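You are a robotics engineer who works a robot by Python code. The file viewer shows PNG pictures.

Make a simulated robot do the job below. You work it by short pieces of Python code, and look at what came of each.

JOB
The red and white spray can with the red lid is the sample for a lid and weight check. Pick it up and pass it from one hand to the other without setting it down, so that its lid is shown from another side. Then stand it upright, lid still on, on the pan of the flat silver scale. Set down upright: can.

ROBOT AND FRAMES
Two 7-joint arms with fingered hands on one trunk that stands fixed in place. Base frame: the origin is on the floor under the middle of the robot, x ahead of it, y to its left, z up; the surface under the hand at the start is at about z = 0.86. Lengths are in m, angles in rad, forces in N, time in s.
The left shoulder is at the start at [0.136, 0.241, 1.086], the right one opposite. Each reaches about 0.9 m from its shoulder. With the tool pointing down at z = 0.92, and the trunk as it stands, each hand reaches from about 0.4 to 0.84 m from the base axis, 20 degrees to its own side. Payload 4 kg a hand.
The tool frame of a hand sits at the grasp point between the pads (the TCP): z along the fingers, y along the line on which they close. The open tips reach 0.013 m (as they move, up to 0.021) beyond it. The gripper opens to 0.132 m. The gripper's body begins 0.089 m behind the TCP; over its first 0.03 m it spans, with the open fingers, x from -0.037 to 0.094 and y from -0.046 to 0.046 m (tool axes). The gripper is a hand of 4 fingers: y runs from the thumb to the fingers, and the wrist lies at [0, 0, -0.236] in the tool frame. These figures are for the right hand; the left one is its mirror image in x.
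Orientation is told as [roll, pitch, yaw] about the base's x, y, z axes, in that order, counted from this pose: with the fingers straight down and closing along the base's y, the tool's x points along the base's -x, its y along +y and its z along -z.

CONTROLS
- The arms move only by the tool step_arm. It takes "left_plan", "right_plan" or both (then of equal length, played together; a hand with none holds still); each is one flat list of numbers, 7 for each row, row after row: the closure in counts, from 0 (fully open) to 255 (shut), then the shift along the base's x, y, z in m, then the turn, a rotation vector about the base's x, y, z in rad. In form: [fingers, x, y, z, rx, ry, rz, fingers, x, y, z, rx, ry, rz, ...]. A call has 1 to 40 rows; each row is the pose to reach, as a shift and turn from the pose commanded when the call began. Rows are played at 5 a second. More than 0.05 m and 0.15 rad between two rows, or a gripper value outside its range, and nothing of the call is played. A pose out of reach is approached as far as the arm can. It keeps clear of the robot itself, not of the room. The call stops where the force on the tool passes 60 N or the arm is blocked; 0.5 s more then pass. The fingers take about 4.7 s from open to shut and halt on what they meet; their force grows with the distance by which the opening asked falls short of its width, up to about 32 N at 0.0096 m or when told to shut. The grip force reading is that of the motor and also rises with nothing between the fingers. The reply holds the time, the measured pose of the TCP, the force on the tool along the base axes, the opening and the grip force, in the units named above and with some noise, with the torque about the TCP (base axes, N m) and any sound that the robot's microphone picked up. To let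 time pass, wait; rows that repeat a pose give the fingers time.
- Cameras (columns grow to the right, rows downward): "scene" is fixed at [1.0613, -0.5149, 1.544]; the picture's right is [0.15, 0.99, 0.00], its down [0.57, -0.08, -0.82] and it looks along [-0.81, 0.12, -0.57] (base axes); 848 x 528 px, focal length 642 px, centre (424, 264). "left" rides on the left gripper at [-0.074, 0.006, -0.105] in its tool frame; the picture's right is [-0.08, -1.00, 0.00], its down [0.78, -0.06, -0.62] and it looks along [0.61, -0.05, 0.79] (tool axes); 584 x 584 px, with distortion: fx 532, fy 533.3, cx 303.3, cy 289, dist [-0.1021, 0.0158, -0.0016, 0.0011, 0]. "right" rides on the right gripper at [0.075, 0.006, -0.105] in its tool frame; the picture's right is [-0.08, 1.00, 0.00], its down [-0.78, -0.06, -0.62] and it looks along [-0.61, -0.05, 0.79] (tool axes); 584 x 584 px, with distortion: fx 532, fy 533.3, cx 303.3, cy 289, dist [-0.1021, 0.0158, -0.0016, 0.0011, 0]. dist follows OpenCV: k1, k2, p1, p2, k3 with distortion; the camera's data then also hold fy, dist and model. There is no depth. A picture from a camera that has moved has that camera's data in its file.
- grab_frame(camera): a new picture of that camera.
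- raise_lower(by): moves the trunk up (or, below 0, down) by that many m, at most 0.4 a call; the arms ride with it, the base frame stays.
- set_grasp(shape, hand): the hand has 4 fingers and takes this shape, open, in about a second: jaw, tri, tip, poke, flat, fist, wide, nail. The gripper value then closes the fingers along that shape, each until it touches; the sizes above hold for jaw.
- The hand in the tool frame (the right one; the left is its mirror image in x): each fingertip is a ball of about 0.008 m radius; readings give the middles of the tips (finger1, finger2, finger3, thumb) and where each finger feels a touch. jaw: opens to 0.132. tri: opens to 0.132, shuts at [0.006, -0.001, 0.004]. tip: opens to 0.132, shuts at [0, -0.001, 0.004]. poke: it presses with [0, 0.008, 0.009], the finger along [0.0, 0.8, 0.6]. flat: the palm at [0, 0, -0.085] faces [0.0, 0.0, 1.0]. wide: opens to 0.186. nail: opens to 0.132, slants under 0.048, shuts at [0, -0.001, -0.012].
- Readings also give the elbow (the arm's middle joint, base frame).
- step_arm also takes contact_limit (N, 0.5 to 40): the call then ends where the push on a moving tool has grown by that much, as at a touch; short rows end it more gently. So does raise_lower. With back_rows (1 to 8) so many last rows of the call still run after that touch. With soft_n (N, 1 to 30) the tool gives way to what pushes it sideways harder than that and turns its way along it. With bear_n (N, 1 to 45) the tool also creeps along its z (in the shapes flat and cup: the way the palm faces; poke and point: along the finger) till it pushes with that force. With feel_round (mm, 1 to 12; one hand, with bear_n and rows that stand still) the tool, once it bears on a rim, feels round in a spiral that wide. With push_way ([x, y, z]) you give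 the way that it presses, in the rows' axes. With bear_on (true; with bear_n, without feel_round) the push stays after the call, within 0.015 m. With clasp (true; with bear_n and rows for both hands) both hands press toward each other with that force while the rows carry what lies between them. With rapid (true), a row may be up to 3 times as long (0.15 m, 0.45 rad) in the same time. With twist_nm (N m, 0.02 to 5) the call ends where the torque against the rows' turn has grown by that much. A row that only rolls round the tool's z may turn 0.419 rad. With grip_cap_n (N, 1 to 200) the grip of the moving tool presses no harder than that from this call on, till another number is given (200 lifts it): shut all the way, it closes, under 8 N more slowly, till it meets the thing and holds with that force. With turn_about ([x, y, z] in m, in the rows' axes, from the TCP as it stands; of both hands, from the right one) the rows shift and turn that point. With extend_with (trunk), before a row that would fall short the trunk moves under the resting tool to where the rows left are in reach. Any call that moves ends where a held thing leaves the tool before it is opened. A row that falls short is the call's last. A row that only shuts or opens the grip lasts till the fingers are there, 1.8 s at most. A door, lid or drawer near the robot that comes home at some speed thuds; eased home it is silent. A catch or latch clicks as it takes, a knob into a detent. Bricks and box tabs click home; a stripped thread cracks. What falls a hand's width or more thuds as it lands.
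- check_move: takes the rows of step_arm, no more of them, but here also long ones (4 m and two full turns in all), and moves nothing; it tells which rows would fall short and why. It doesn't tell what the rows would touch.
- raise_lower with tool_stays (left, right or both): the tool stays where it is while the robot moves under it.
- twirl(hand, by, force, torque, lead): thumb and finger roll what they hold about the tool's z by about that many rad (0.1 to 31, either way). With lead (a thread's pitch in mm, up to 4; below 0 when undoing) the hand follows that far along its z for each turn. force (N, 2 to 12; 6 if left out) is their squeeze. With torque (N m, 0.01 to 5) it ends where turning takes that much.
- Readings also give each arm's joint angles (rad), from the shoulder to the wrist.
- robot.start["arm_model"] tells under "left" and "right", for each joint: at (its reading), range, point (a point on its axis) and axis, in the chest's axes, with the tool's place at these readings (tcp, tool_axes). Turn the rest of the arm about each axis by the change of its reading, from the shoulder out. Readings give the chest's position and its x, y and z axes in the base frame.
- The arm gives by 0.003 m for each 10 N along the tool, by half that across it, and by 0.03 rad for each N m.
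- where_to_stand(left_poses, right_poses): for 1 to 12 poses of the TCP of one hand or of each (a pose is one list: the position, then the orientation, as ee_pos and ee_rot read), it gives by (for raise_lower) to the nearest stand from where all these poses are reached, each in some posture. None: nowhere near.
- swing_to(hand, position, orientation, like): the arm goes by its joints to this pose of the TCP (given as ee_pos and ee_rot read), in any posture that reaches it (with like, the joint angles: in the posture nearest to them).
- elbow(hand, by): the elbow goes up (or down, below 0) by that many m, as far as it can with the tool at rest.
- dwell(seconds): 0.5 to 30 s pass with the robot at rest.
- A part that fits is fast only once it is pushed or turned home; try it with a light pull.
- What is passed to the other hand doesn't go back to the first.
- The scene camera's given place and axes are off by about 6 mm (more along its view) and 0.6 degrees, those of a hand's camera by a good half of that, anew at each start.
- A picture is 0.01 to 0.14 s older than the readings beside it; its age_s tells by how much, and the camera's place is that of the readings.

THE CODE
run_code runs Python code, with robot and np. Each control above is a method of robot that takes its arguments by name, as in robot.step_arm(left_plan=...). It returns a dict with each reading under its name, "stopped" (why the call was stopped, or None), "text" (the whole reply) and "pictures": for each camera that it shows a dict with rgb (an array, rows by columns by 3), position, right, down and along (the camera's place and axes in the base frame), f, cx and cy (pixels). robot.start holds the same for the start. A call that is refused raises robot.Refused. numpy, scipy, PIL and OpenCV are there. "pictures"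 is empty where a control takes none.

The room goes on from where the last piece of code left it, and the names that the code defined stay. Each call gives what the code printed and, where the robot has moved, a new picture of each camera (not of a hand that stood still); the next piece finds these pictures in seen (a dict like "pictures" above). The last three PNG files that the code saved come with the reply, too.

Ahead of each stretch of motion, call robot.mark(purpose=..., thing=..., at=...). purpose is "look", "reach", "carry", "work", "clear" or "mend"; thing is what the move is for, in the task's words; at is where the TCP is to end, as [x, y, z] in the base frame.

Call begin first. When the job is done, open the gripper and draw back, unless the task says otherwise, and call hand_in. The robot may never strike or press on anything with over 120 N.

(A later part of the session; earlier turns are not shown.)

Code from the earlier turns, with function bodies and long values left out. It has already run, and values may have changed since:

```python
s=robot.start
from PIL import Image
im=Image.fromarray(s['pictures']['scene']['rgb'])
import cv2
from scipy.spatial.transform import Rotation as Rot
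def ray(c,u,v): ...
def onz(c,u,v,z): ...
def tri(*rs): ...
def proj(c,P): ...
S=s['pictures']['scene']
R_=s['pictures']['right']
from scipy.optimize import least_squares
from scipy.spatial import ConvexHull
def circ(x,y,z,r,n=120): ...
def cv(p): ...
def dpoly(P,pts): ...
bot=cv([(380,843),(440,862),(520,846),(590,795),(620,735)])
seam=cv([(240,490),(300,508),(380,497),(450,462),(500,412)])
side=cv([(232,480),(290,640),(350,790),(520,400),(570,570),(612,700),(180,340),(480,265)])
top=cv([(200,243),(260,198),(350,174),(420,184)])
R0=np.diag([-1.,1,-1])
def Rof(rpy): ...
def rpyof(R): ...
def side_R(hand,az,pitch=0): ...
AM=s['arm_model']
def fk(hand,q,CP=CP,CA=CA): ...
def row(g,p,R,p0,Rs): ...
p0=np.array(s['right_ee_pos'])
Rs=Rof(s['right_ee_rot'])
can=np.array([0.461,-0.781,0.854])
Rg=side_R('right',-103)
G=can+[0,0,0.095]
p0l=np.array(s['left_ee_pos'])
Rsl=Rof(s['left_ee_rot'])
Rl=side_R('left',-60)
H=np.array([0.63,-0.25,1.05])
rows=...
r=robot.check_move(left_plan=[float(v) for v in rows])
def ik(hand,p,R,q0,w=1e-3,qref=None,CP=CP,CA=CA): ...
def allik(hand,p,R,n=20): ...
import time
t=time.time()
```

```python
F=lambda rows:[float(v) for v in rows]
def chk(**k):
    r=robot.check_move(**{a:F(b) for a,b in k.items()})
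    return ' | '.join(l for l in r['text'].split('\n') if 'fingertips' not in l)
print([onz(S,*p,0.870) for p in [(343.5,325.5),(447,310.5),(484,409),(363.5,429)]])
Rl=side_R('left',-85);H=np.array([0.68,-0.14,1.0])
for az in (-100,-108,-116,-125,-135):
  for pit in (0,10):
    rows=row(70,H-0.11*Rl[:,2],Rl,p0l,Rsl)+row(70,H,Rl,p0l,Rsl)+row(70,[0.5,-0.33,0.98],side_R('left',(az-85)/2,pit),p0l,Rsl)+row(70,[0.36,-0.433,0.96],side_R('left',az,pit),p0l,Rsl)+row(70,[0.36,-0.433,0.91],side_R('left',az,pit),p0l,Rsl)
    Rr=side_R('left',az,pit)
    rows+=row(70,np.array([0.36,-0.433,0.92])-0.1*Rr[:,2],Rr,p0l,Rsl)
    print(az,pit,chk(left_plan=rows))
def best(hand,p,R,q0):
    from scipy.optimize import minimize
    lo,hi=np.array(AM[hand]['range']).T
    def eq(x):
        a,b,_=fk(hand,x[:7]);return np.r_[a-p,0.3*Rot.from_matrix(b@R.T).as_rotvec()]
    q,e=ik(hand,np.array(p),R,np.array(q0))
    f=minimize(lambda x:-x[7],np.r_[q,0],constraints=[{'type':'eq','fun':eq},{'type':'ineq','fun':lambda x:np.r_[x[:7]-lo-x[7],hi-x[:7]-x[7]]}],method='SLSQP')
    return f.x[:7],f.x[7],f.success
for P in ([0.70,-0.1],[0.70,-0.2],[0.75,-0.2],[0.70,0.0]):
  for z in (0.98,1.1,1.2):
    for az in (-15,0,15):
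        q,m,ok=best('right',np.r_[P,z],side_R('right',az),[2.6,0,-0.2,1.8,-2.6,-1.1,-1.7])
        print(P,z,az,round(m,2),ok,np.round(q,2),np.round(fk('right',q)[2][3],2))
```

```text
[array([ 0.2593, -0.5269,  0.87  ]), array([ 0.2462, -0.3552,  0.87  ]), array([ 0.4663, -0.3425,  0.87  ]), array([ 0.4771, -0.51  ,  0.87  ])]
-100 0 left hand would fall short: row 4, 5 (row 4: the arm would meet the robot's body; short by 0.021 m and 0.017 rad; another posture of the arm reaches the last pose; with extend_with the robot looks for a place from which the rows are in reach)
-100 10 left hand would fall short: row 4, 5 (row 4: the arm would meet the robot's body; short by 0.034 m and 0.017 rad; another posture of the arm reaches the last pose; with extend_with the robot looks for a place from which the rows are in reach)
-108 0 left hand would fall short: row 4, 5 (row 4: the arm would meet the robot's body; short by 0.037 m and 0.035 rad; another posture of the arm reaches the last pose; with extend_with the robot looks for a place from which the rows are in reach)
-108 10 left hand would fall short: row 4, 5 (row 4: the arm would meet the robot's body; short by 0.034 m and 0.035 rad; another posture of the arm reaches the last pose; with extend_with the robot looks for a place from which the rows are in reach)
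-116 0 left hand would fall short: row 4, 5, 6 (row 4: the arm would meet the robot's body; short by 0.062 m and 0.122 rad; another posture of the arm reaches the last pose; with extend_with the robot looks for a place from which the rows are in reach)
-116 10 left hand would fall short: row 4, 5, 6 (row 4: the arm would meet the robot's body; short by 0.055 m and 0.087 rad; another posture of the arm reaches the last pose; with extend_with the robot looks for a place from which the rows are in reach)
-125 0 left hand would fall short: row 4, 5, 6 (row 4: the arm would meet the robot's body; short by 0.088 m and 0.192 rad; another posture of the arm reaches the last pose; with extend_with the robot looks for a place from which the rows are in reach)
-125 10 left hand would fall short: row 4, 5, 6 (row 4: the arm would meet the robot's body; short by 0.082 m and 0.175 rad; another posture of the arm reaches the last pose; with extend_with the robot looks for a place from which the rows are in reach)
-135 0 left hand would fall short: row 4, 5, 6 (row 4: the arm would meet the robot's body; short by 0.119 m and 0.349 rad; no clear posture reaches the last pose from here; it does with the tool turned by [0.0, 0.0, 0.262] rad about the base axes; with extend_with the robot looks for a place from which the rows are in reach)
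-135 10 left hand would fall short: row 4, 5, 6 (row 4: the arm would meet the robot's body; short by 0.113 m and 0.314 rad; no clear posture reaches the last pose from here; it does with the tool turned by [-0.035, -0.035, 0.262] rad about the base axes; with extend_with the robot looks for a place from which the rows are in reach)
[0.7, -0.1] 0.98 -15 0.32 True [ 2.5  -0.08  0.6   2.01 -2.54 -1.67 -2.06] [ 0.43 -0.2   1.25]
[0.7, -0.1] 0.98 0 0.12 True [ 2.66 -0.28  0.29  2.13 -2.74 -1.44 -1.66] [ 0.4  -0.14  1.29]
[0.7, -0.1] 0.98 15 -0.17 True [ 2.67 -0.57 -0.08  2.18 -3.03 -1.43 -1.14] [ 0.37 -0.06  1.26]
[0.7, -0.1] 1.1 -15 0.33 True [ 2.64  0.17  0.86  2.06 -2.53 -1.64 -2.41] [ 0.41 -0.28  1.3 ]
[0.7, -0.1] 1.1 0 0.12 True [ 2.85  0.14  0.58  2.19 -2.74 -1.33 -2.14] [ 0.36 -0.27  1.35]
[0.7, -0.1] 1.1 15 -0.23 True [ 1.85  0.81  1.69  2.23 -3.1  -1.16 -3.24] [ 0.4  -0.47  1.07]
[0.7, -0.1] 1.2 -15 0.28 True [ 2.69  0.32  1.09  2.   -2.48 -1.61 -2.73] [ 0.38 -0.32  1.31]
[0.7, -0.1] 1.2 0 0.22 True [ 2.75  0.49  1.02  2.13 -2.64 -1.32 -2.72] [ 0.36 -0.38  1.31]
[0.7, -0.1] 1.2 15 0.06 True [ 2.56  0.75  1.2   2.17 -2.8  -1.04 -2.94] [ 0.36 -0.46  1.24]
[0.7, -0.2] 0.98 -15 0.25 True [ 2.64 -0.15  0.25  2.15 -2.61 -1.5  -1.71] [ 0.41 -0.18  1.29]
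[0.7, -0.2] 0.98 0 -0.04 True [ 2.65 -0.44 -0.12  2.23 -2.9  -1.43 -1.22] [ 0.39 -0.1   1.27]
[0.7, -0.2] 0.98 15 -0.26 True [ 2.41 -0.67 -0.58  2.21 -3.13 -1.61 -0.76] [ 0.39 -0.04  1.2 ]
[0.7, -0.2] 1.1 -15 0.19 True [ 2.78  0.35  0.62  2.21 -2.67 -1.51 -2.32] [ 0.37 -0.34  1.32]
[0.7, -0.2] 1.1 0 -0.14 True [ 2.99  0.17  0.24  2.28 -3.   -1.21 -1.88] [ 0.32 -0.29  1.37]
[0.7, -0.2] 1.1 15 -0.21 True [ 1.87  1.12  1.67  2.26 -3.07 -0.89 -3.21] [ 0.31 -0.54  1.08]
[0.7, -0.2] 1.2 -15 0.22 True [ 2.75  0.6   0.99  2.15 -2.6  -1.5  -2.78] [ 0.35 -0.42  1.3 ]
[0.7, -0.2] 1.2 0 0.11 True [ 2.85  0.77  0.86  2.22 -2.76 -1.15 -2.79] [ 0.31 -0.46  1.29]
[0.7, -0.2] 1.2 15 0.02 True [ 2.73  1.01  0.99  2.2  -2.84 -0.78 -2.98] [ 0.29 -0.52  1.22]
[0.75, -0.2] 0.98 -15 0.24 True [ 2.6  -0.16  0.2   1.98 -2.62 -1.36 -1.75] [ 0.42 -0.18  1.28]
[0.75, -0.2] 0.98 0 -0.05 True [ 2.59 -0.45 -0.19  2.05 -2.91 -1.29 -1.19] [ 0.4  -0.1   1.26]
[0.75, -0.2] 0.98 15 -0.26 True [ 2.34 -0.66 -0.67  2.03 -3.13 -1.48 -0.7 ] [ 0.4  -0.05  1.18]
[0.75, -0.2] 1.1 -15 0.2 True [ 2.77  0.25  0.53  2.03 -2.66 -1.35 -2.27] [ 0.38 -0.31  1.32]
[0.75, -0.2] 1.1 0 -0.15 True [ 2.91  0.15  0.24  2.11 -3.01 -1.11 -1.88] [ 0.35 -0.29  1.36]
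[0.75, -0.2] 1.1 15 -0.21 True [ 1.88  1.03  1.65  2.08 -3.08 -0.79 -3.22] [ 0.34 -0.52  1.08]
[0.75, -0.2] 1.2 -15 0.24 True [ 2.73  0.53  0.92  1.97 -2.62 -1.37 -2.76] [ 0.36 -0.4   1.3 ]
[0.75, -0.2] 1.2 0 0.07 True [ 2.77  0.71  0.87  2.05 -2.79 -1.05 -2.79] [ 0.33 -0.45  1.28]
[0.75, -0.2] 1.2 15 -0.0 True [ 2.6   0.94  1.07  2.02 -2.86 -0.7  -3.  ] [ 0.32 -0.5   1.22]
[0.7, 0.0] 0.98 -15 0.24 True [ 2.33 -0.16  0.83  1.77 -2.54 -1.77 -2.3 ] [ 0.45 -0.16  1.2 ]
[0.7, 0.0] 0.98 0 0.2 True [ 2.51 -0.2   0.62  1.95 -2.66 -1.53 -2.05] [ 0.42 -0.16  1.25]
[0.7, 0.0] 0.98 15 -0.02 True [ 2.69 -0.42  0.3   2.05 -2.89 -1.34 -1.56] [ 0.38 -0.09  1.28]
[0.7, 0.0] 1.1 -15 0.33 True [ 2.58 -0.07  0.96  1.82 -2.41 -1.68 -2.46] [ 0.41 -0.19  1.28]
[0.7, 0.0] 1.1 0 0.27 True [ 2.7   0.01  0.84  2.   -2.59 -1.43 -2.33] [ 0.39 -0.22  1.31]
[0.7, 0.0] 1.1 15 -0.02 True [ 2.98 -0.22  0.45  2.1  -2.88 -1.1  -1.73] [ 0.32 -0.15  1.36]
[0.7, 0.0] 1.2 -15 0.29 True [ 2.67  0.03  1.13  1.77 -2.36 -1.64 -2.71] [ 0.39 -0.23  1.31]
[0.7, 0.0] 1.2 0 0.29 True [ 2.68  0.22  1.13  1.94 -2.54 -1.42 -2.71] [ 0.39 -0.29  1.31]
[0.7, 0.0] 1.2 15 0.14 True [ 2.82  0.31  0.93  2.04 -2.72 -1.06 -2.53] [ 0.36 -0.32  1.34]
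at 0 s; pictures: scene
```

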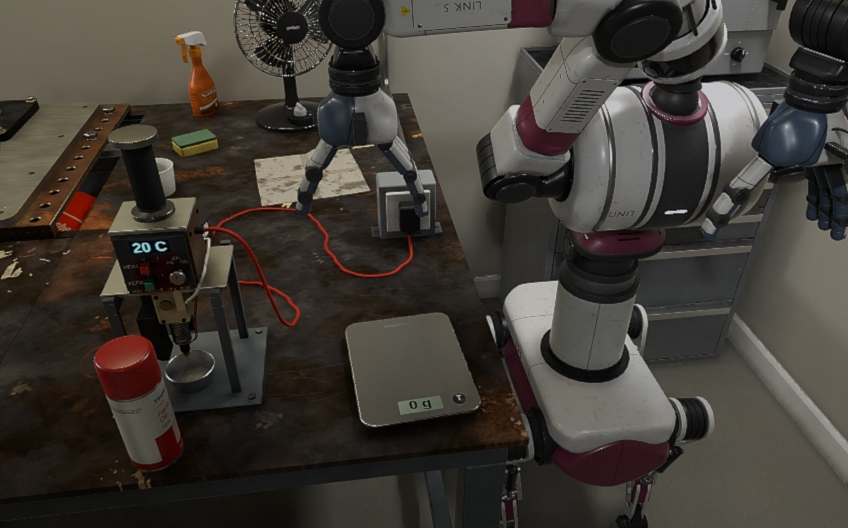

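```python
for az in (-85,-90,-95,-100,-105,-110,-115):
    for x in (0.36,0.375):
        Rr=side_R('left',az);P=np.array([x,-0.43,0.912])
        q,m,ok=best('left',P,Rr,[1.5,-0.37,1.5,1.1,0,-0.3,-0.3])
        w=robot.where_to_stand(left_poses=[F([*P,*rpyof(Rr)]),F([*(P+[0,0,0.04]),*rpyof(Rr)]),F([*(P-0.08*Rr[:,2]),*rpyof(Rr)])])
        print(az,x,round(m,2),np.round(q,2),np.round(fk('left',q)[2][3],2),w['text'][:200])
for az in (-85,-90,-95,-100):
  for x in (0.36,0.375,0.39):
    pit=0
    rows=row(70,H-0.11*Rl[:,2],Rl,p0l,Rsl)+row(70,H,Rl,p0l,Rsl)+row(70,[0.5,-0.33,0.95],side_R('left',(az-85)/2,pit),p0l,Rsl)+row(70,[x,-0.43,0.94],side_R('left',az,pit),p0l,Rsl)+row(70,[x,-0.43,0.91],side_R('left',az,pit),p0l,Rsl)
    print(az,x,chk(left_plan=rows))
```

```text
solution.py:74: UserWarning: Gimbal lock detected. Setting third angle to zero since it is not possible to uniquely determine all angles.
-85 0.36 0.13 [ 1.2  -0.27  1.57  1.57 -0.17  0.34 -0.54] [0.38 0.12 0.88] by: None
-85 0.375 0.14 [ 1.24 -0.27  1.57  1.54 -0.18  0.31 -0.5 ] [0.39 0.12 0.88] by: None
-90 0.36 0.14 [ 1.25 -0.26  1.57  1.53 -0.    0.22 -0.66] [0.39 0.12 0.89] by: None
-90 0.375 0.14 [ 1.28 -0.26  1.57  1.5  -0.    0.18 -0.63] [0.4  0.12 0.9 ] by: None
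-95 0.36 0.14 [ 1.29 -0.26  1.57  1.48  0.47  0.11 -1.09] [0.4  0.12 0.9 ] by: None
-95 0.375 0.14 [ 1.32 -0.26  1.57  1.45  0.69  0.08 -1.27] [0.41 0.12 0.91] by: None
-100 0.36 0.14 [ 1.33 -0.27  1.57  1.42 -1.25 -0.1   0.68] [0.41 0.12 0.91] by: None
-100 0.375 0.14 [ 1.36 -0.27  1.57  1.38 -0.9  -0.12  0.34] [0.41 0.12 0.92] by: None
-105 0.36 0.12 [ 1.36 -0.28  1.57  1.35 -0.68 -0.22  0.14] [0.41 0.12 0.92] by: None
-105 0.375 0.12 [ 1.39 -0.28  1.57  1.3  -0.55 -0.25  0.03] [0.41 0.12 0.93] by: None
-110 0.36 0.1 [ 1.39 -0.3   1.57  1.26 -0.51 -0.36 -0.01] [0.41 0.11 0.93] by: None
-110 0.375 0.09 [ 1.41 -0.31  1.57  1.21 -0.44 -0.39 -0.06] [0.42 0.11 0.93] by: None
-115 0.36 0.06 [ 1.42 -0.34  1.57  1.16 -0.43 -0.5  -0.07] [0.41 0.1  0.94] by: None
-115 0.375 0.05 [ 1.44 -0.35  1.57  1.1  -0.38 -0.55 -0.11] [0.41 0.09 0.94] by: None
-85 0.36 left hand would fall short: row 4, 5 (row 4: the arm would meet the robot's body; short by 0.053 m and 0.0 rad; no clear posture reaches the last pose from here; with extend_with the robot looks for a place from which the rows are in reach)
-85 0.375 left hand would fall short: row 4, 5 (row 4: the arm would meet the robot's body; short by 0.044 m and 0.0 rad; no clear posture reaches the last pose from here; with extend_with the robot looks for a place from which the rows are in reach)
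-85 0.39 left hand would fall short: row 4, 5 (row 4: the arm would meet the robot's body; short by 0.038 m and 0.0 rad; no clear posture reaches the last pose from here; with extend_with the robot looks for a place from which the rows are in reach)
-90 0.36 left hand would fall short: row 4, 5 (row 4: the arm would meet the robot's body; short by 0.04 m and 0.017 rad; no clear posture reaches the last pose from here; with extend_with the robot looks for a place from which the rows are in reach)
-90 0.375 left hand would fall short: row 4, 5 (row 4: the arm would meet the robot's body; short by 0.031 m and 0.0 rad; no clear posture reaches the last pose from here; with extend_with the robot looks for a place from which the rows are in reach)
-90 0.39 left hand would fall short: row 4, 5 (row 4: the arm would meet the robot's body; short by 0.025 m and 0.0 rad; no clear posture reaches the last pose from here; with extend_with the robot looks for a place from which the rows are in reach)
-95 0.36 left hand would fall short: row 4, 5 (row 4: the arm would meet the robot's body; short by 0.026 m and 0.017 rad; no clear posture reaches the last pose from here; with extend_with the robot looks for a place from which the rows are in reach)
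-95 0.375 left hand would fall short: row 4, 5 (row 4: the arm would meet the robot's body; short by 0.019 m and 0.017 rad; no clear posture reaches the last pose from here; with extend_with the robot looks for a place from which the rows are in reach)
-95 0.39 left hand would fall short: row 4, 5 (row 4: the arm would meet the robot's body; short by 0.013 m and 0.0 rad; no clear posture reaches the last pose from here; with extend_with the robot looks for a place from which the rows are in reach)
-100 0.36 left hand would fall short: row 4, 5 (row 4: the arm would meet the robot's body; short by 0.015 m and 0.017 rad; no clear posture reaches the last pose from here; with extend_with the robot looks for a place from which the rows are in reach)
-100 0.375 left hand would fall short: row 4, 5 (row 4: the arm would meet the robot's body; short by 0.013 m and 0.017 rad; no clear posture reaches the last pose from here; with extend_with the robot looks for a place from which the rows are in reach)
-100 0.39 left hand would fall short: row 4, 5 (row 4: the arm would meet the robot's body; short by 0.013 m and 0.017 rad; no clear posture reaches the last pose from here; with extend_with the robot looks for a place from which the rows are in reach)
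at 0 s; pictures: scene
```

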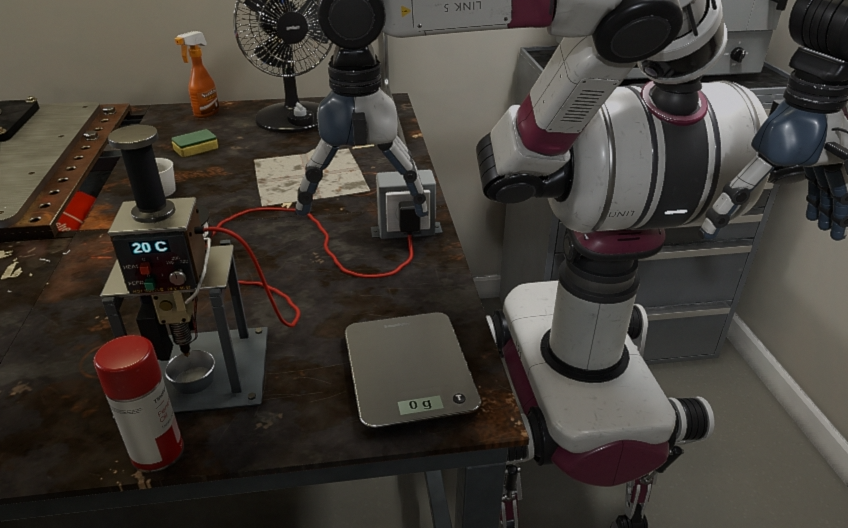

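```python
import warnings;warnings.filterwarnings('ignore')
def short(t):
    import re
    if 'fall short' not in t: return 'OK'
    m=re.search(r'fall short: (row [\d, ]+).*?: (.*?); short by ([\d.]+) m and ([\d.]+)',t)
    return (f"{m.group(1)}{m.group(2)[-22:]} {m.group(3)} {m.group(4)}" if m else t)+(' ALT' if 'another posture' in t else '')+(' TRUNK:'+t[t.find('trunk')-30:t.find('trunk')+50] if 'trunk' in t else '')
for az in (-95,-100,-105,-110):
  for x,y in ((0.36,-0.43),(0.38,-0.43),(0.36,-0.415),(0.38,-0.415),(0.37,-0.40)):
    pit=0;Rr=side_R('left',az,pit);P=np.array([x,y,0.912])
    rows=row(70,H-0.11*Rl[:,2],Rl,p0l,Rsl)+row(70,H,Rl,p0l,Rsl)+row(70,[0.5,-0.33,0.95],side_R('left',(az-85)/2,pit),p0l,Rsl)+row(70,P+[0,0,0.025],Rr,p0l,Rsl)+row(70,P,Rr,p0l,Rsl)
    w=robot.where_to_stand(left_poses=[F([*P,*rpyof(Rr)])])
    w2=robot.where_to_stand(left_poses=[F([*(P-0.08*Rr[:,2]),*rpyof(Rr)])])
    print(az,x,y,short(chk(left_plan=rows)),w['text'],w2['text'])
```

```text
-95 0.36 -0.43 row 4, 5  meet the robot's body 0.026 0.017 by: None by: 0.0
-95 0.38 -0.43 row 4, 5  meet the robot's body 0.016 0.017 by: None by: 0.0
-95 0.36 -0.415 row 4  meet the robot's body 0.008 0.0 ALT by: 0.0 by: 0.0
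-95 0.38 -0.415 OK by: 0.0 by: 0.0
-95 0.37 -0.4 OK by: 0.0 by: 0.0
-100 0.36 -0.43 row 4, 5  meet the robot's body 0.015 0.017 by: None by: 0.0
-100 0.38 -0.43 row 4, 5  meet the robot's body 0.013 0.017 by: None by: 0.0
-100 0.36 -0.415 OK by: 0.0 by: 0.0
-100 0.38 -0.415 OK by: 0.0 by: 0.0
-100 0.37 -0.4 OK by: 0.0 by: 0.0
-105 0.36 -0.43 row 4, 5  meet the robot's body 0.024 0.017 by: None by: 0.0
-105 0.38 -0.43 row 4, 5  meet the robot's body 0.026 0.035 by: None by: 0.0
-105 0.36 -0.415 OK by: 0.0 by: 0.0
-105 0.38 -0.415 OK by: 0.0 by: 0.0
-105 0.37 -0.4 OK by: -0.1 by: 0.0
-110 0.36 -0.43 row 4, 5  meet the robot's body 0.04 0.052 by: None by: 0.0
-110 0.38 -0.43 row 4, 5  meet the robot's body 0.04 0.052 by: None by: -0.1
-110 0.36 -0.415 row 4, 5  meet the robot's body 0.016 0.017 by: None by: 0.0
-110 0.38 -0.415 row 4, 5  meet the robot's body 0.02 0.035 by: None by: 0.0
-110 0.37 -0.4 OK by: -0.1 by: 0.0
at 0 s; pictures: scene
```

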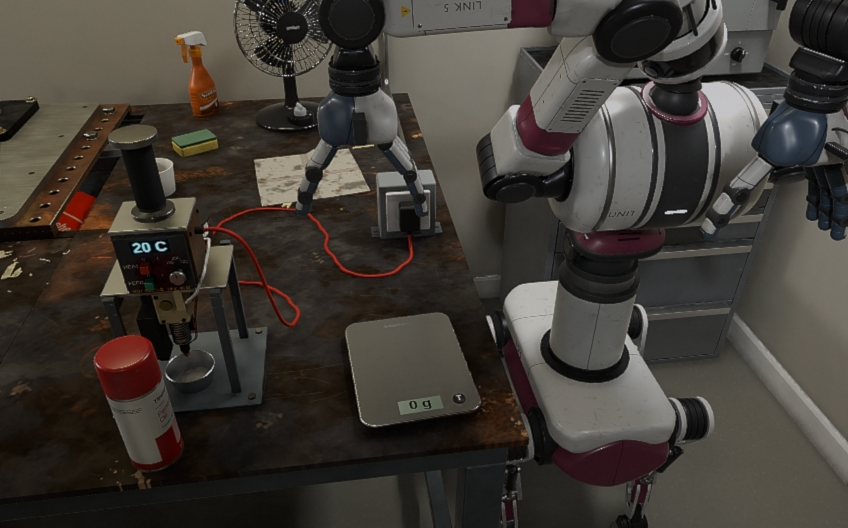

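```python
from scipy.spatial.transform import Slerp
def hand_pts(p,R,half=0.085):
    L=[[x,y,z] for x in (-0.035,0.035) for y in (half,) for z in (0.015,-0.03)]+[[0,-half,0.015],[0,-half,-0.03]]+[[x,y,z] for x in (-0.04,0.1) for y in (-0.046,0.046) for z in (-0.089,-0.14)]
    return p+np.array(L)@R.T
def dbox(P,lo,hi): return np.linalg.norm(np.maximum(0,np.maximum(np.array(lo)-P,P-np.array(hi))),axis=1).min()
def clear(p,R,half=0.085):
    P=hand_pts(p,R,half)
    dc=np.hypot(np.maximum(0,np.hypot(*(P[:,:2]-can[:2]).T)-0.033),np.maximum(0,P[:,2]-1.035)).min()
    return np.round([dc,dbox(P,[0.23,-0.85,0.85],[0.385,-0.675,1.25]),dbox(P,[0.22,-0.7,0.85],[0.36,-0.60,1.14]),P[:,2].min()-0.87],3)
qs=np.array(s['right_joint angles'])
PG=G-0.12*Rg[:,2]+[0,0,0.015]
for q0 in ([2.1,0.06,-0.96,1.58,-1.33,-0.66,-1.92],[2.4,0.4,-0.5,1.6,-1.85,-1.2,-2.0]):
    qg,e=ik('right',PG,Rg,np.array(q0));print('goal',np.round(qg,2),e)
    for u in np.linspace(0,1,11):
        p,R,J=fk('right',qs+(qg-qs)*u);print(round(u,1),np.round(p,3),np.round(J[3],2),clear(p,R))
print('cartesian')
sl=Slerp([0,1],Rot.from_matrix([Rs,Rg]));q=qs
for i,u in enumerate(np.linspace(0,1,41)):
    p=p0+(PG-p0)*u;R=sl(u).as_matrix();q,e=ik('right',p,R,q,w=3e-3)
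    if i%3==0 or i==40: print(round(u,2),np.round(q,2),round(e,4),np.round(fk('right',q)[2][3],2),clear(p,R))
rows=row(70,PG,Rg,p0,Rs)+row(70,G,Rg,p0,Rs)+row(70,G+[0.03,0.02,0.06],Rg,p0,Rs)+row(70,[0.66,-0.5,1.08],side_R('right',-60),p0,Rs)+row(70,[0.68,-0.1,1.1],side_R('right',-14),p0,Rs)
Rl=side_R('left',-104);PL=np.array([0.68,-0.1,1.05])-0.11*Rl[:,2]
print(chk(right_plan=rows,left_plan=row(70,PL,Rl,p0l,Rsl)*5))
```

```text
goal [ 2.22 -0.18 -0.81  1.77 -1.21 -0.81 -1.99] 2.747751313342229e-06
0.0 [ 0.324 -0.49   1.14 ] [ 0.32 -0.17  1.37] [0.232 0.1   0.025 0.255]
0.1 [ 0.377 -0.539  1.118] [ 0.34 -0.18  1.36] [0.162 0.054 0.037 0.216]
0.2 [ 0.429 -0.581  1.099] [ 0.36 -0.18  1.34] [0.123 0.046 0.055 0.18 ]
0.3 [ 0.477 -0.615  1.082] [ 0.38 -0.18  1.32] [0.119 0.03  0.013 0.15 ]
0.4 [ 0.517 -0.643  1.067] [ 0.4  -0.19  1.3 ] [0.114 0.05  0.036 0.124]
0.5 [ 0.546 -0.664  1.053] [ 0.41 -0.19  1.28] [0.075 0.054 0.062 0.104]
0.6 [ 0.562 -0.679  1.038] [ 0.43 -0.19  1.26] [0.051 0.072 0.081 0.089]
0.7 [ 0.563 -0.687  1.021] [ 0.44 -0.19  1.24] [0.038 0.083 0.096 0.077]
0.8 [ 0.55  -0.689  1.003] [ 0.45 -0.2   1.22] [0.039 0.072 0.097 0.068]
0.9 [ 0.524 -0.681  0.983] [ 0.46 -0.2   1.19] [0.06  0.048 0.073 0.062]
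1.0 [ 0.488 -0.664  0.964] [ 0.47 -0.2   1.17] [0.102 0.023 0.042 0.054]
goal [ 2.49  0.24 -0.36  1.77 -1.67 -1.35 -1.91] 1.4686047158007609e-06
0.0 [ 0.324 -0.49   1.14 ] [ 0.32 -0.17  1.37] [0.232 0.1   0.025 0.255]
0.1 [ 0.369 -0.551  1.105] [ 0.34 -0.19  1.36] [0.148 0.041 0.031 0.204]
0.2 [ 0.417 -0.601  1.074] [ 0.35 -0.21  1.35] [0.091 0.023 0.027 0.157]
0.3 [ 0.463 -0.641  1.048] [ 0.37 -0.22  1.34] [0.074 0.015 0.    0.117]
0.4 [ 0.502 -0.672  1.025] [ 0.38 -0.24  1.33] [0.09  0.017 0.015 0.084]
0.5 [ 0.53  -0.693  1.006] [ 0.39 -0.26  1.32] [0.047 0.031 0.046 0.06 ]
0.6 [ 0.546 -0.705  0.992] [ 0.4  -0.27  1.3 ] [0.023 0.053 0.068 0.044]
0.7 [ 0.548 -0.709  0.98 ] [ 0.41 -0.29  1.29] [0.015 0.066 0.083 0.037]
0.8 [ 0.537 -0.704  0.971] [ 0.42 -0.3   1.27] [0.025 0.059 0.084 0.037]
0.9 [ 0.516 -0.689  0.965] [ 0.42 -0.32  1.26] [0.056 0.04  0.065 0.044]
1.0 [ 0.488 -0.664  0.964] [ 0.43 -0.33  1.24] [0.102 0.023 0.042 0.054]
cartesian
0.0 [ 2.91 -0.3  -1.57  1.94 -2.57  1.51 -0.04] 0.0 [ 0.32 -0.17  1.37] [0.233 0.101 0.026 0.255]
0.08 [ 2.84 -0.31 -1.53  1.92 -2.58  1.44 -0.07] 0.0 [ 0.34 -0.17  1.35] [0.211 0.087 0.012 0.232]
0.15 [ 2.77 -0.33 -1.5   1.91 -2.6   1.36 -0.09] 0.0 [ 0.36 -0.16  1.34] [0.189 0.074 0.001 0.21 ]
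0.22 [ 2.69 -0.35 -1.47  1.91 -2.61  1.27 -0.1 ] 0.0 [ 0.37 -0.15  1.32] [0.168 0.062 0.02  0.189]
0.3 [ 2.62 -0.37 -1.44  1.9  -2.63  1.19 -0.12] 0.0 [ 0.39 -0.15  1.3 ] [0.148 0.053 0.039 0.17 ]
0.38 [ 2.54 -0.39 -1.42  1.89 -2.65  1.1  -0.12] 0.0 [ 0.41 -0.14  1.27] [0.13  0.053 0.058 0.151]
0.45 [ 2.51 -0.4  -1.33  1.89 -2.75  0.98 -0.06] 0.0 [ 0.41 -0.14  1.26] [0.113 0.062 0.068 0.134]
0.52 [ 2.48 -0.4  -1.26  1.88 -2.86  0.88  0.02] 0.0008 [ 0.42 -0.13  1.25] [0.1   0.076 0.062 0.119]
0.6 [ 2.35 -0.4  -1.29  1.85 -2.86  0.81  0.  ] 0.0072 [ 0.44 -0.13  1.22] [0.09  0.092 0.041 0.106]
0.68 [ 2.22 -0.4  -1.34  1.83 -2.86  0.75 -0.01] 0.0124 [ 0.45 -0.14  1.18] [0.085 0.096 0.021 0.094]
0.75 [ 2.08 -0.4  -1.39  1.8  -2.86  0.68 -0.01] 0.0158 [ 0.46 -0.14  1.14] [0.085 0.077 0.002 0.083]
0.82 [ 1.94 -0.4  -1.45  1.78 -2.86  0.62 -0.  ] 0.0168 [ 0.46 -0.14  1.09] [0.088 0.058 0.009 0.074]
0.9 [ 1.78 -0.4  -1.52  1.76 -2.86  0.55  0.01] 0.0144 [ 0.46 -0.14  1.04] [0.093 0.039 0.022 0.067]
0.98 [ 1.4  -0.39 -1.88  1.79 -2.35  0.58 -0.36] 0.0 [ 0.43 -0.14  0.93] [0.1   0.024 0.037 0.06 ]
1.0 [ 1.36 -0.38 -1.89  1.77 -2.36  0.56 -0.34] 0.0 [ 0.42 -0.14  0.92] [0.102 0.023 0.042 0.054]
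right hand would fall short: row 4, 5 (row 4: the arm would meet the robot's body; short by 0.088 m and 0.227 rad; the last pose is in reach with the trunk moved by 0.05 m; with extend_with the robot looks for a place from which the rows are in reach)
at 0 s; pictures: scene
```

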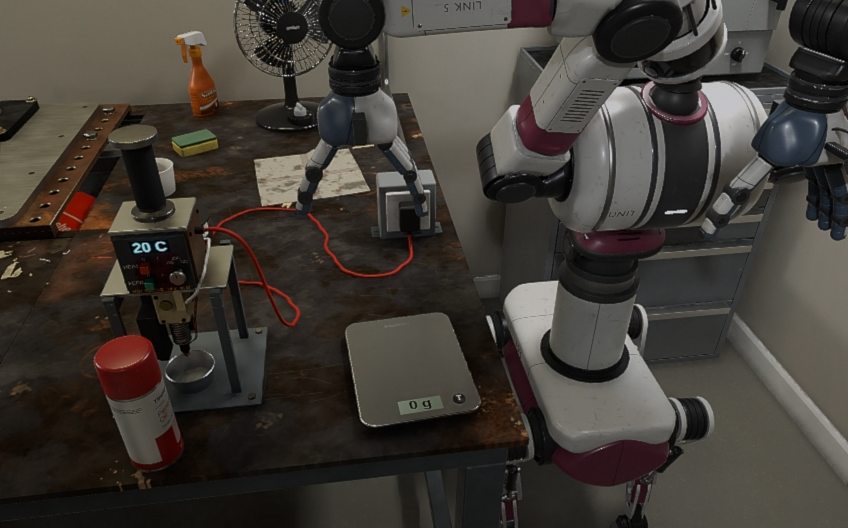

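```python
Rg=side_R('right',-103)
PG=G-0.15*Rg[:,2]+[0.005,0,0.03]
qg,e=ik('right',PG,Rg,np.array([2.3,-0.15,-0.75,1.85,-1.3,-0.9,-1.95]));print('goal',PG,np.round(qg,2),e)
rows=[]
for u in np.linspace(0,1,21)[1:]:
    p,R,J=fk('right',qs+(qg-qs)*u);R=Rot.from_matrix(R).as_matrix();rows+=row(70,p,R,p0,Rs)
    print(round(u,2),np.round(p,3),np.round(J[3],2),clear(p,R))
base=rows+row(70,G,Rg,p0,Rs)+row(70,G+[0.03,0.02,0.06],Rg,p0,Rs)
for Hh,az in (([0.68,-0.1,1.1],-14),([0.68,-0.1,1.05],-14),([0.68,-0.15,1.05],-15),([0.68,-0.2,1.05],-20),([0.68,-0.2,1.05],-12),([0.68,-0.1,1.05],-5),([0.68,-0.05,1.05],-5)):
    Hh=np.array(Hh)
    rows=base+row(70,[0.64,-0.5,1.05],side_R('right',-62),p0,Rs)+row(70,Hh,side_R('right',az),p0,Rs)+row(70,Hh,side_R('right',az),p0,Rs)+row(70,Hh-0.09*side_R('right',az)[:,2],side_R('right',az),p0,Rs)
    Rl=side_R('left',az-88);PL=Hh-[0,0,0.05]-0.11*Rl[:,2]
    n=len(rows)//7
    print(Hh,az,chk(right_plan=rows,left_plan=row(70,PL,Rl,p0l,Rsl)*(n-2)+row(70,Hh-[0,0,0.05],Rl,p0l,Rsl)*2))
print(tri(ray(R_,30,45),ray(S,246,246)),tri(ray(R_,30,45),ray(S,256,268)),tri(ray(R_,30,45),ray(S,236,236)))
```

```text
goal [ 0.4997 -0.6348  0.979 ] [ 2.33 -0.18 -0.7   1.79 -1.25 -0.94 -2.02] 1.0475064834256138e-06
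0.05 [ 0.351 -0.516  1.128] [ 0.33 -0.17  1.36] [0.193 0.074 0.002 0.234]
0.1 [ 0.378 -0.539  1.117] [ 0.34 -0.18  1.36] [0.161 0.054 0.039 0.215]
0.15 [ 0.405 -0.561  1.108] [ 0.35 -0.18  1.35] [0.138 0.061 0.069 0.197]
0.2 [ 0.432 -0.581  1.099] [ 0.36 -0.18  1.34] [0.125 0.045 0.054 0.18 ]
0.25 [ 0.458 -0.598  1.091] [ 0.36 -0.18  1.34] [0.122 0.031 0.031 0.165]
0.3 [ 0.482 -0.614  1.084] [ 0.37 -0.18  1.33] [0.126 0.035 0.014 0.151]
0.35 [ 0.505 -0.627  1.078] [ 0.38 -0.18  1.32] [0.135 0.057 0.023 0.138]
0.4 [ 0.524 -0.639  1.071] [ 0.39 -0.19  1.31] [0.114 0.053 0.043 0.127]
0.45 [ 0.541 -0.649  1.065] [ 0.4  -0.19  1.31] [0.094 0.055 0.057 0.118]
0.5 [ 0.555 -0.657  1.059] [ 0.4  -0.19  1.3 ] [0.079 0.063 0.068 0.11 ]
0.55 [ 0.565 -0.663  1.053] [ 0.41 -0.19  1.29] [0.068 0.073 0.078 0.102]
0.6 [ 0.572 -0.668  1.046] [ 0.42 -0.19  1.28] [0.061 0.082 0.088 0.096]
0.65 [ 0.574 -0.671  1.039] [ 0.42 -0.19  1.27] [0.056 0.091 0.097 0.091]
0.7 [ 0.573 -0.673  1.031] [ 0.43 -0.19  1.26] [0.053 0.095 0.105 0.086]
0.75 [ 0.569 -0.672  1.023] [ 0.43 -0.19  1.25] [0.053 0.091 0.112 0.083]
0.8 [ 0.56  -0.67   1.015] [ 0.44 -0.19  1.24] [0.057 0.085 0.107 0.079]
0.85 [ 0.549 -0.665  1.006] [ 0.44 -0.2   1.23] [0.066 0.073 0.098 0.077]
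0.9 [ 0.535 -0.658  0.997] [ 0.45 -0.2   1.22] [0.081 0.059 0.084 0.075]
0.95 [ 0.518 -0.648  0.988] [ 0.45 -0.2   1.21] [0.101 0.05  0.069 0.074]
1.0 [ 0.5   -0.635  0.979] [ 0.46 -0.2   1.2 ] [0.125 0.053 0.054 0.069]
[ 0.68 -0.1   1.1 ] -14 right hand would fall short: row 23, 24, 25, 26 (row 23: the arm would meet the robot's body; short by 0.171 m and 0.454 rad; another posture of the arm reaches the last pose; with extend_with the robot looks for a place from which the rows are in reach)
[ 0.68 -0.1   1.05] -14 right hand would fall short: row 23, 24, 25, 26 (row 23: the arm would meet the robot's body; short by 0.171 m and 0.454 rad; another posture of the arm reaches the last pose; with extend_with the robot looks for a place from which the rows are in reach)
[ 0.68 -0.15  1.05] -15 right hand would fall short: row 23, 24, 25, 26 (row 23: the arm would meet the robot's body; short by 0.171 m and 0.454 rad; another posture of the arm reaches the last pose; with extend_with the robot looks for a place from which the rows are in reach)
[ 0.68 -0.2   1.05] -20 left hand would fall short: row 1, 2, 3, 4, 5, 6, 7, 8, 9, 10, 11, 12, 13, 14, 15, 16, 17, 18, 19, 20, 21, 22, 23, 24, 25, 26 (row 1: joint 3, 7 at its end (1 is at the shoulder); short by 0.006 m and 0.035 rad; another posture of the arm reaches the last pose; with extend_with the robot looks for a place from which the rows are in reach)
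[ 0.68 -0.2   1.05] -12 right hand would fall short: row 23, 24, 25, 26 (row 23: the arm would meet the robot's body; short by 0.171 m and 0.454 rad; the last pose is in reach with the trunk moved by 0.05 m; with extend_with the robot looks for a place from which the rows are in reach)
[ 0.68 -0.1   1.05] -5 right hand would fall short: row 23, 24, 25, 26 (row 23: the arm would meet the robot's body; short by 0.171 m and 0.454 rad; another posture of the arm reaches the last pose; with extend_with the robot looks for a place from which the rows are in reach)
[ 0.68 -0.05  1.05] -5 right hand would fall short: row 23, 24, 25, 26 (row 23: the arm would meet the robot's body; short by 0.171 m and 0.454 rad; another posture of the arm reaches the last pose; with extend_with the robot looks for a place from which the rows are in reach)
(array([ 0.2868, -0.6236,  1.0375]), [np.float64(0.03035263114872225), np.float64(0.03035263114872221)]) (array([ 0.2921, -0.6252,  1.0085]), [np.float64(0.018467329364364706), np.float64(0.018467329364364415)]) (array([ 0.285 , -0.627 ,  1.0499]), [np.float64(0.03901303937859179), np.float64(0.039013039378591595)])
at 0 s; pictures: scene
```

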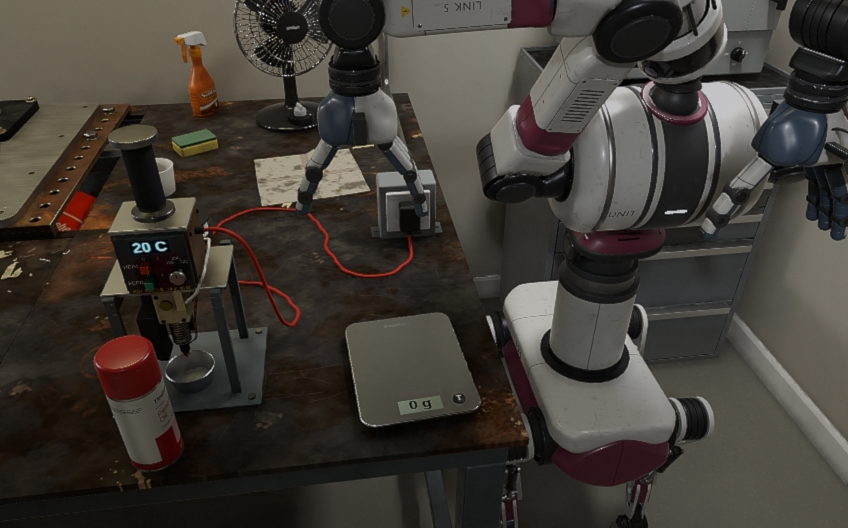

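```python
def ik_el(hand,p,R,q0,idx,val):
    lo,hi=np.array(AM[hand]['range']).T
    def res(q):
        a,b,_=fk(hand,q);return np.r_[a-p,0.3*Rot.from_matrix(b@R.T).as_rotvec(),0.05*(q[idx]-val)]
    f=least_squares(res,np.clip(q0,lo+1e-3,hi-1e-3),bounds=(lo,hi));return f.x,np.linalg.norm(f.fun)
PG=G-0.16*Rg[:,2]+[0.015,0,0.04]
def arc(qg,n=16):
    rows=[];cl=[]
    for u in np.linspace(0,1,n+1)[1:]:
        p,R,J=fk('right',qs+(qg-qs)*u);R=Rot.from_matrix(R).as_matrix();rows+=row(70,p,R,p0,Rs);cl.append(clear(p,R))
    return rows,np.min(cl,0)
for q3 in (-0.4,-0.1,0.15):
    qg,e=ik_el('right',PG,Rg,np.array([2.5,0.3,-0.2,1.8,-1.8,-1.4,-2.0]),2,q3)
    rows,cl=arc(qg);print('goal',PG,np.round(qg,2),round(e,4),np.round(fk('right',qg)[2][3],2),cl)
    base=rows+row(70,G,Rg,p0,Rs)+row(70,G+[0.03,0.02,0.06],Rg,p0,Rs)
    for Hh,az in (([0.68,-0.1,1.1],-14),([0.68,-0.1,1.05],-14),([0.68,-0.15,1.05],-15),([0.68,-0.2,1.05],-20),([0.68,-0.2,1.05],-12),([0.68,-0.1,1.05],-5),([0.68,-0.05,1.05],-5)):
        Hh=np.array(Hh)
        rows=base+row(70,[0.66,-0.5,1.04],side_R('right',-62),p0,Rs)+row(70,Hh,side_R('right',az),p0,Rs)+row(70,Hh,side_R('right',az),p0,Rs)
        Rl=side_R('left',az-85);PL=Hh-[0,0,0.05]-0.11*Rl[:,2]
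        n=len(rows)//7
        print('  ',Hh,az,chk(right_plan=rows,left_plan=row(70,PL,Rl,p0l,Rsl)*(n-1)+row(70,Hh-[0,0,0.05],Rl,p0l,Rsl))[:200])
```

```text
goal [ 0.512  -0.6251  0.989 ] [ 2.5   0.06 -0.4   1.77 -1.49 -1.28 -2.  ] 0.0 [ 0.44 -0.27  1.25] [0.045 0.016 0.005 0.07 ]
   [ 0.68 -0.1   1.1 ] -14 every row is in reach
   [ 0.68 -0.1   1.05] -14 every row is in reach
   [ 0.68 -0.15  1.05] -15 every row is in reach
   [ 0.68 -0.2   1.05] -20 every row is in reach
   [ 0.68 -0.2   1.05] -12 every row is in reach
   [ 0.68 -0.1   1.05] -5 right hand would fall short: row 12 (row 12: the arm would meet the robot's body; short by 0.003 m and 0.052 rad; another posture of the arm reaches the last pose; with extend_with the robot looks for
   [ 0.68 -0.05  1.05] -5 right hand would fall short: row 12 (row 12: the arm would meet the robot's body; short by 0.003 m and 0.052 rad; another posture of the arm reaches the last pose; with extend_with the robot looks for
goal [ 0.512  -0.6251  0.989 ] [ 2.59  0.4  -0.1   1.77 -1.78 -1.66 -2.02] 0.0 [ 0.4  -0.38  1.26] [0.032 0.    0.    0.029]
   [ 0.68 -0.1   1.1 ] -14 every row is in reach
   [ 0.68 -0.1   1.05] -14 every row is in reach
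   [ 0.68 -0.15  1.05] -15 every row is in reach
   [ 0.68 -0.2   1.05] -20 every row is in reach
   [ 0.68 -0.2   1.05] -12 every row is in reach
   [ 0.68 -0.1   1.05] -5 every row is in reach
   [ 0.68 -0.05  1.05] -5 every row is in reach
goal [ 0.512  -0.6251  0.989 ] [ 2.58  0.67  0.15  1.77 -2.02 -1.93 -2.12] 0.0 [ 0.37 -0.45  1.23] [ 0.036  0.004  0.    -0.016]
   [ 0.68 -0.1   1.1 ] -14 every row is in reach
   [ 0.68 -0.1   1.05] -14 every row is in reach
   [ 0.68 -0.15  1.05] -15 every row is in reach
   [ 0.68 -0.2   1.05] -20 every row is in reach
   [ 0.68 -0.2   1.05] -12 every row is in reach
   [ 0.68 -0.1   1.05] -5 every row is in reach
   [ 0.68 -0.05  1.05] -5 every row is in reach
at 0 s; pictures: scene
```

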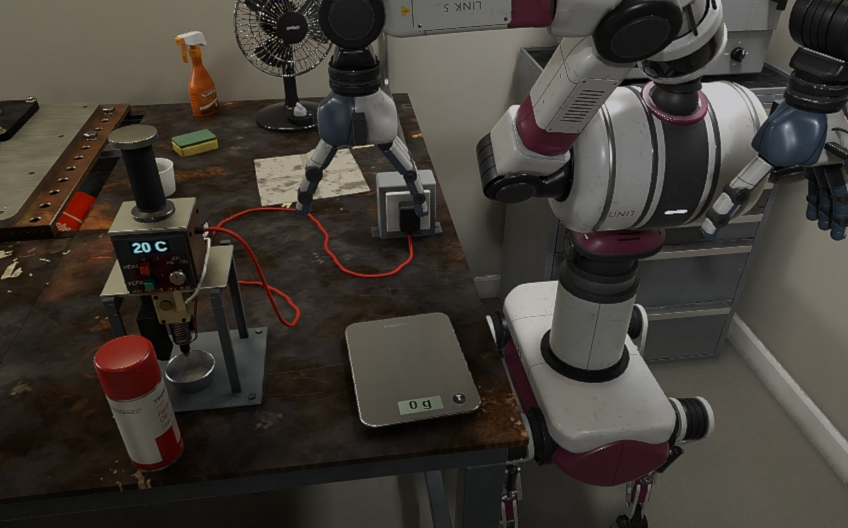

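```python
PG=G-0.165*Rg[:,2]+[0.015,0,0.035]
qg,e=ik_el('right',PG,Rg,np.array([2.5,0.1,-0.4,1.8,-1.5,-1.3,-2.0]),2,-0.45)
print(PG,qg,arc(qg)[1])
ori=[0,np.pi/2,np.radians(77)];assert np.allclose(Rof(ori),Rg,atol=1e-6)
robot.mark(purpose='reach',thing='red and white spray can',at=F(G))
r=robot.swing_to(hand='right',position=F(PG),orientation=F(ori),like=F(qg));print(r['text'])
```

```text
[ 0.5131 -0.6202  0.984 ] [ 2.4649 -0.0101 -0.45    1.7672 -1.4252 -1.2131 -1.9987] [0.052 0.02  0.008 0.07 ]
t: 3.8
left_ee_pos: [0.4588, -0.0128, 1.1491]
left_ee_rot: [-0.001, 0.0, 0.002]
left_force: [-0.1, 0.1, 0.0]
left_ft_torque: [0.02, 0.01, 0.0]
left_grip_width: 0.1317
left_grip_force: 0.0
left_shape: jaw
left_fingertips: [[-0.0232, 0.0742, 0.0049], [0.0005, 0.0738, 0.0051], [0.023, 0.074, 0.0048], [0.0, -0.0766, 0.0039]]
left_joint angles: [2.702, 0.227, 1.517, 1.58, 2.34, 1.688, -0.194]
left_elbow: [0.3781, 0.2858, 1.3247]
right_ee_pos: [0.513, -0.6203, 0.9846]
right_ee_rot: [0.828, 1.572, 2.172]
right_force: [0.7, -0.8, 0.2]
right_ft_torque: [0.01, -0.03, -0.01]
right_grip_width: 0.132
right_grip_force: 0.2
right_shape: jaw
right_fingertips: [[0.0234, 0.0744, 0.0045], [0.0, 0.0734, 0.0053], [-0.0237, 0.0741, 0.0052], [-0.0002, -0.0753, 0.0038]]
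right_joint angles: [2.447, -0.042, -0.485, 1.766, -1.393, -1.173, -2.007]
right_elbow: [0.4439, -0.239, 1.2397]
trunk travel left (down, up): [-0.104, 0.247]
chest position: [0.117, -0.0008, 1.0931]
chest axes: [[0.9419, 0.0, -0.3359], [0.0, 1.0, -0.0001], [0.3359, 0.0001, 0.9419]]
at 4 s; pictures: scene, right
```

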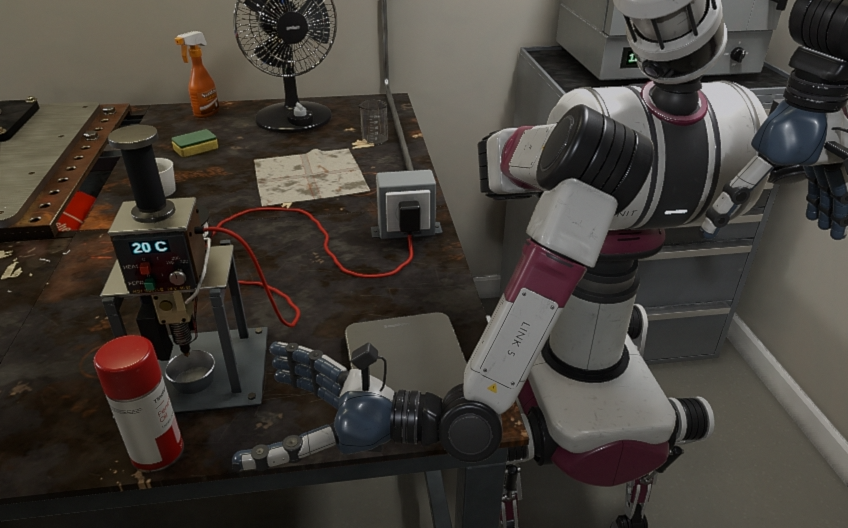

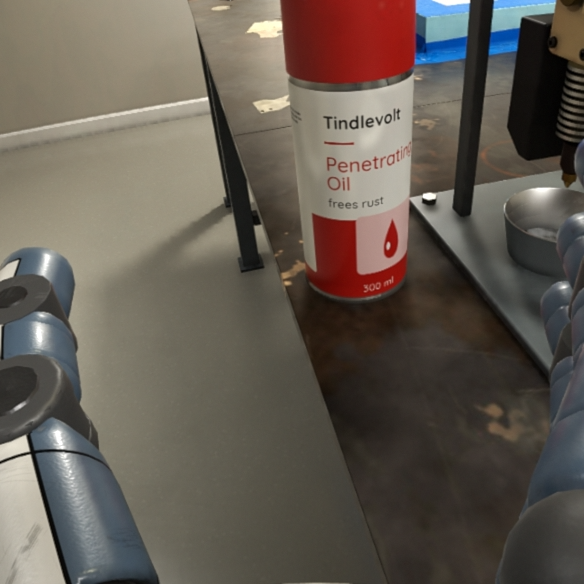

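```python
C=seen['right'];S2=seen['scene']
Image.fromarray(C['rgb']).crop((260,0,510,320)).resize((1000,1280),Image.LANCZOS).save('a.png')
bot2=np.array([(308,283),(322,296),(355,303),(388,295),(405,280)],float)
seam2=np.array([(289,74),(315,82),(350,83),(385,78),(412,67)],float)
side2=np.array([(281,5),(287,68),(297,180),(305,265),(415.5,5),(414.5,62),(410,190),(407,262)],float)
def res(p):
    x,y,r,h1,h2,z0=p;out=[]
    for c,b,m,sd,tp,w in ((S,bot,seam,side,top,1),(C,bot2,seam2,side2,[],1)):
        B=proj(c,circ(x,y,z0,r));M=proj(c,circ(x,y,z0+h1,r));T=proj(c,circ(x,y,z0+h2,r-0.003))
        A=np.r_[B,proj(c,circ(x,y,z0+h2,r))];Hh=A[ConvexHull(A).vertices];Hh=np.r_[Hh,Hh[:1]]
        out+=list(w*np.r_[dpoly(B,b),dpoly(M,m),dpoly(T,tp),dpoly(Hh,sd)])
    return np.array(out)
f=least_squares(res,[0.461,-0.781,0.033,0.13,0.178,0.854]);print(f.x,np.round(f.fun,1))
print('leg',onz(C,453,212,0.858),onz(C,470,214,0.858),'plate',onz(C,411,200,0.858),onz(C,549,378,0.858))
print('edge',onz(C,290,300,0.854),onz(C,386,580,0.854))
Rn=Rof(r['right_ee_rot']);pn=np.array(r['right_ee_pos']);print(Rn,Rg)
tips=pn+np.array(r['right_fingertips'])@Rn.T
I=np.array(Image.fromarray(S2['rgb']).crop((220,320,420,490)).resize((1000,850),Image.LANCZOS))
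for u,v in proj(S2,tips): cv2.circle(I,(int((u+.5-220)*5),int((v+.5-320)*5)),34,(0,255,0),1)
Image.fromarray(I).save('b.png')
```

```text
[ 0.4499 -0.7864  0.0329  0.1322  0.1744  0.8489] [3.  3.8 3.8 3.  1.8 3.5 4.4 4.6 4.3 4.  0.6 0.2 0.1 0.9 0.3 1.  1.1 0.7 0.3 0.3 1.1 1.4 1.6 1.8 1.9 1.8 0.5 1.1 1.2 1.2 1.6 1.2 1.6 1.8 1.3 1.4 1.3 0.1 0.9
 1. ]
leg [ 0.3644 -0.8213  0.858 ] [ 0.3543 -0.8147  0.858 ] plate [ 0.386 -0.848  0.858] [ 0.3892 -0.6616  0.858 ]
edge [ 0.4973 -0.7659  0.854 ] [ 0.4973 -0.5946  0.854 ]
[[-0.0007 -0.9744 -0.2249]
 [ 0.001   0.2249 -0.9744]
 [ 1.     -0.0009  0.0008]] [[ 0.     -0.9744 -0.225 ]
 [ 0.      0.225  -0.9744]
 [ 1.      0.     -0.    ]]
at 4 s; pictures: a.png, b.png
```

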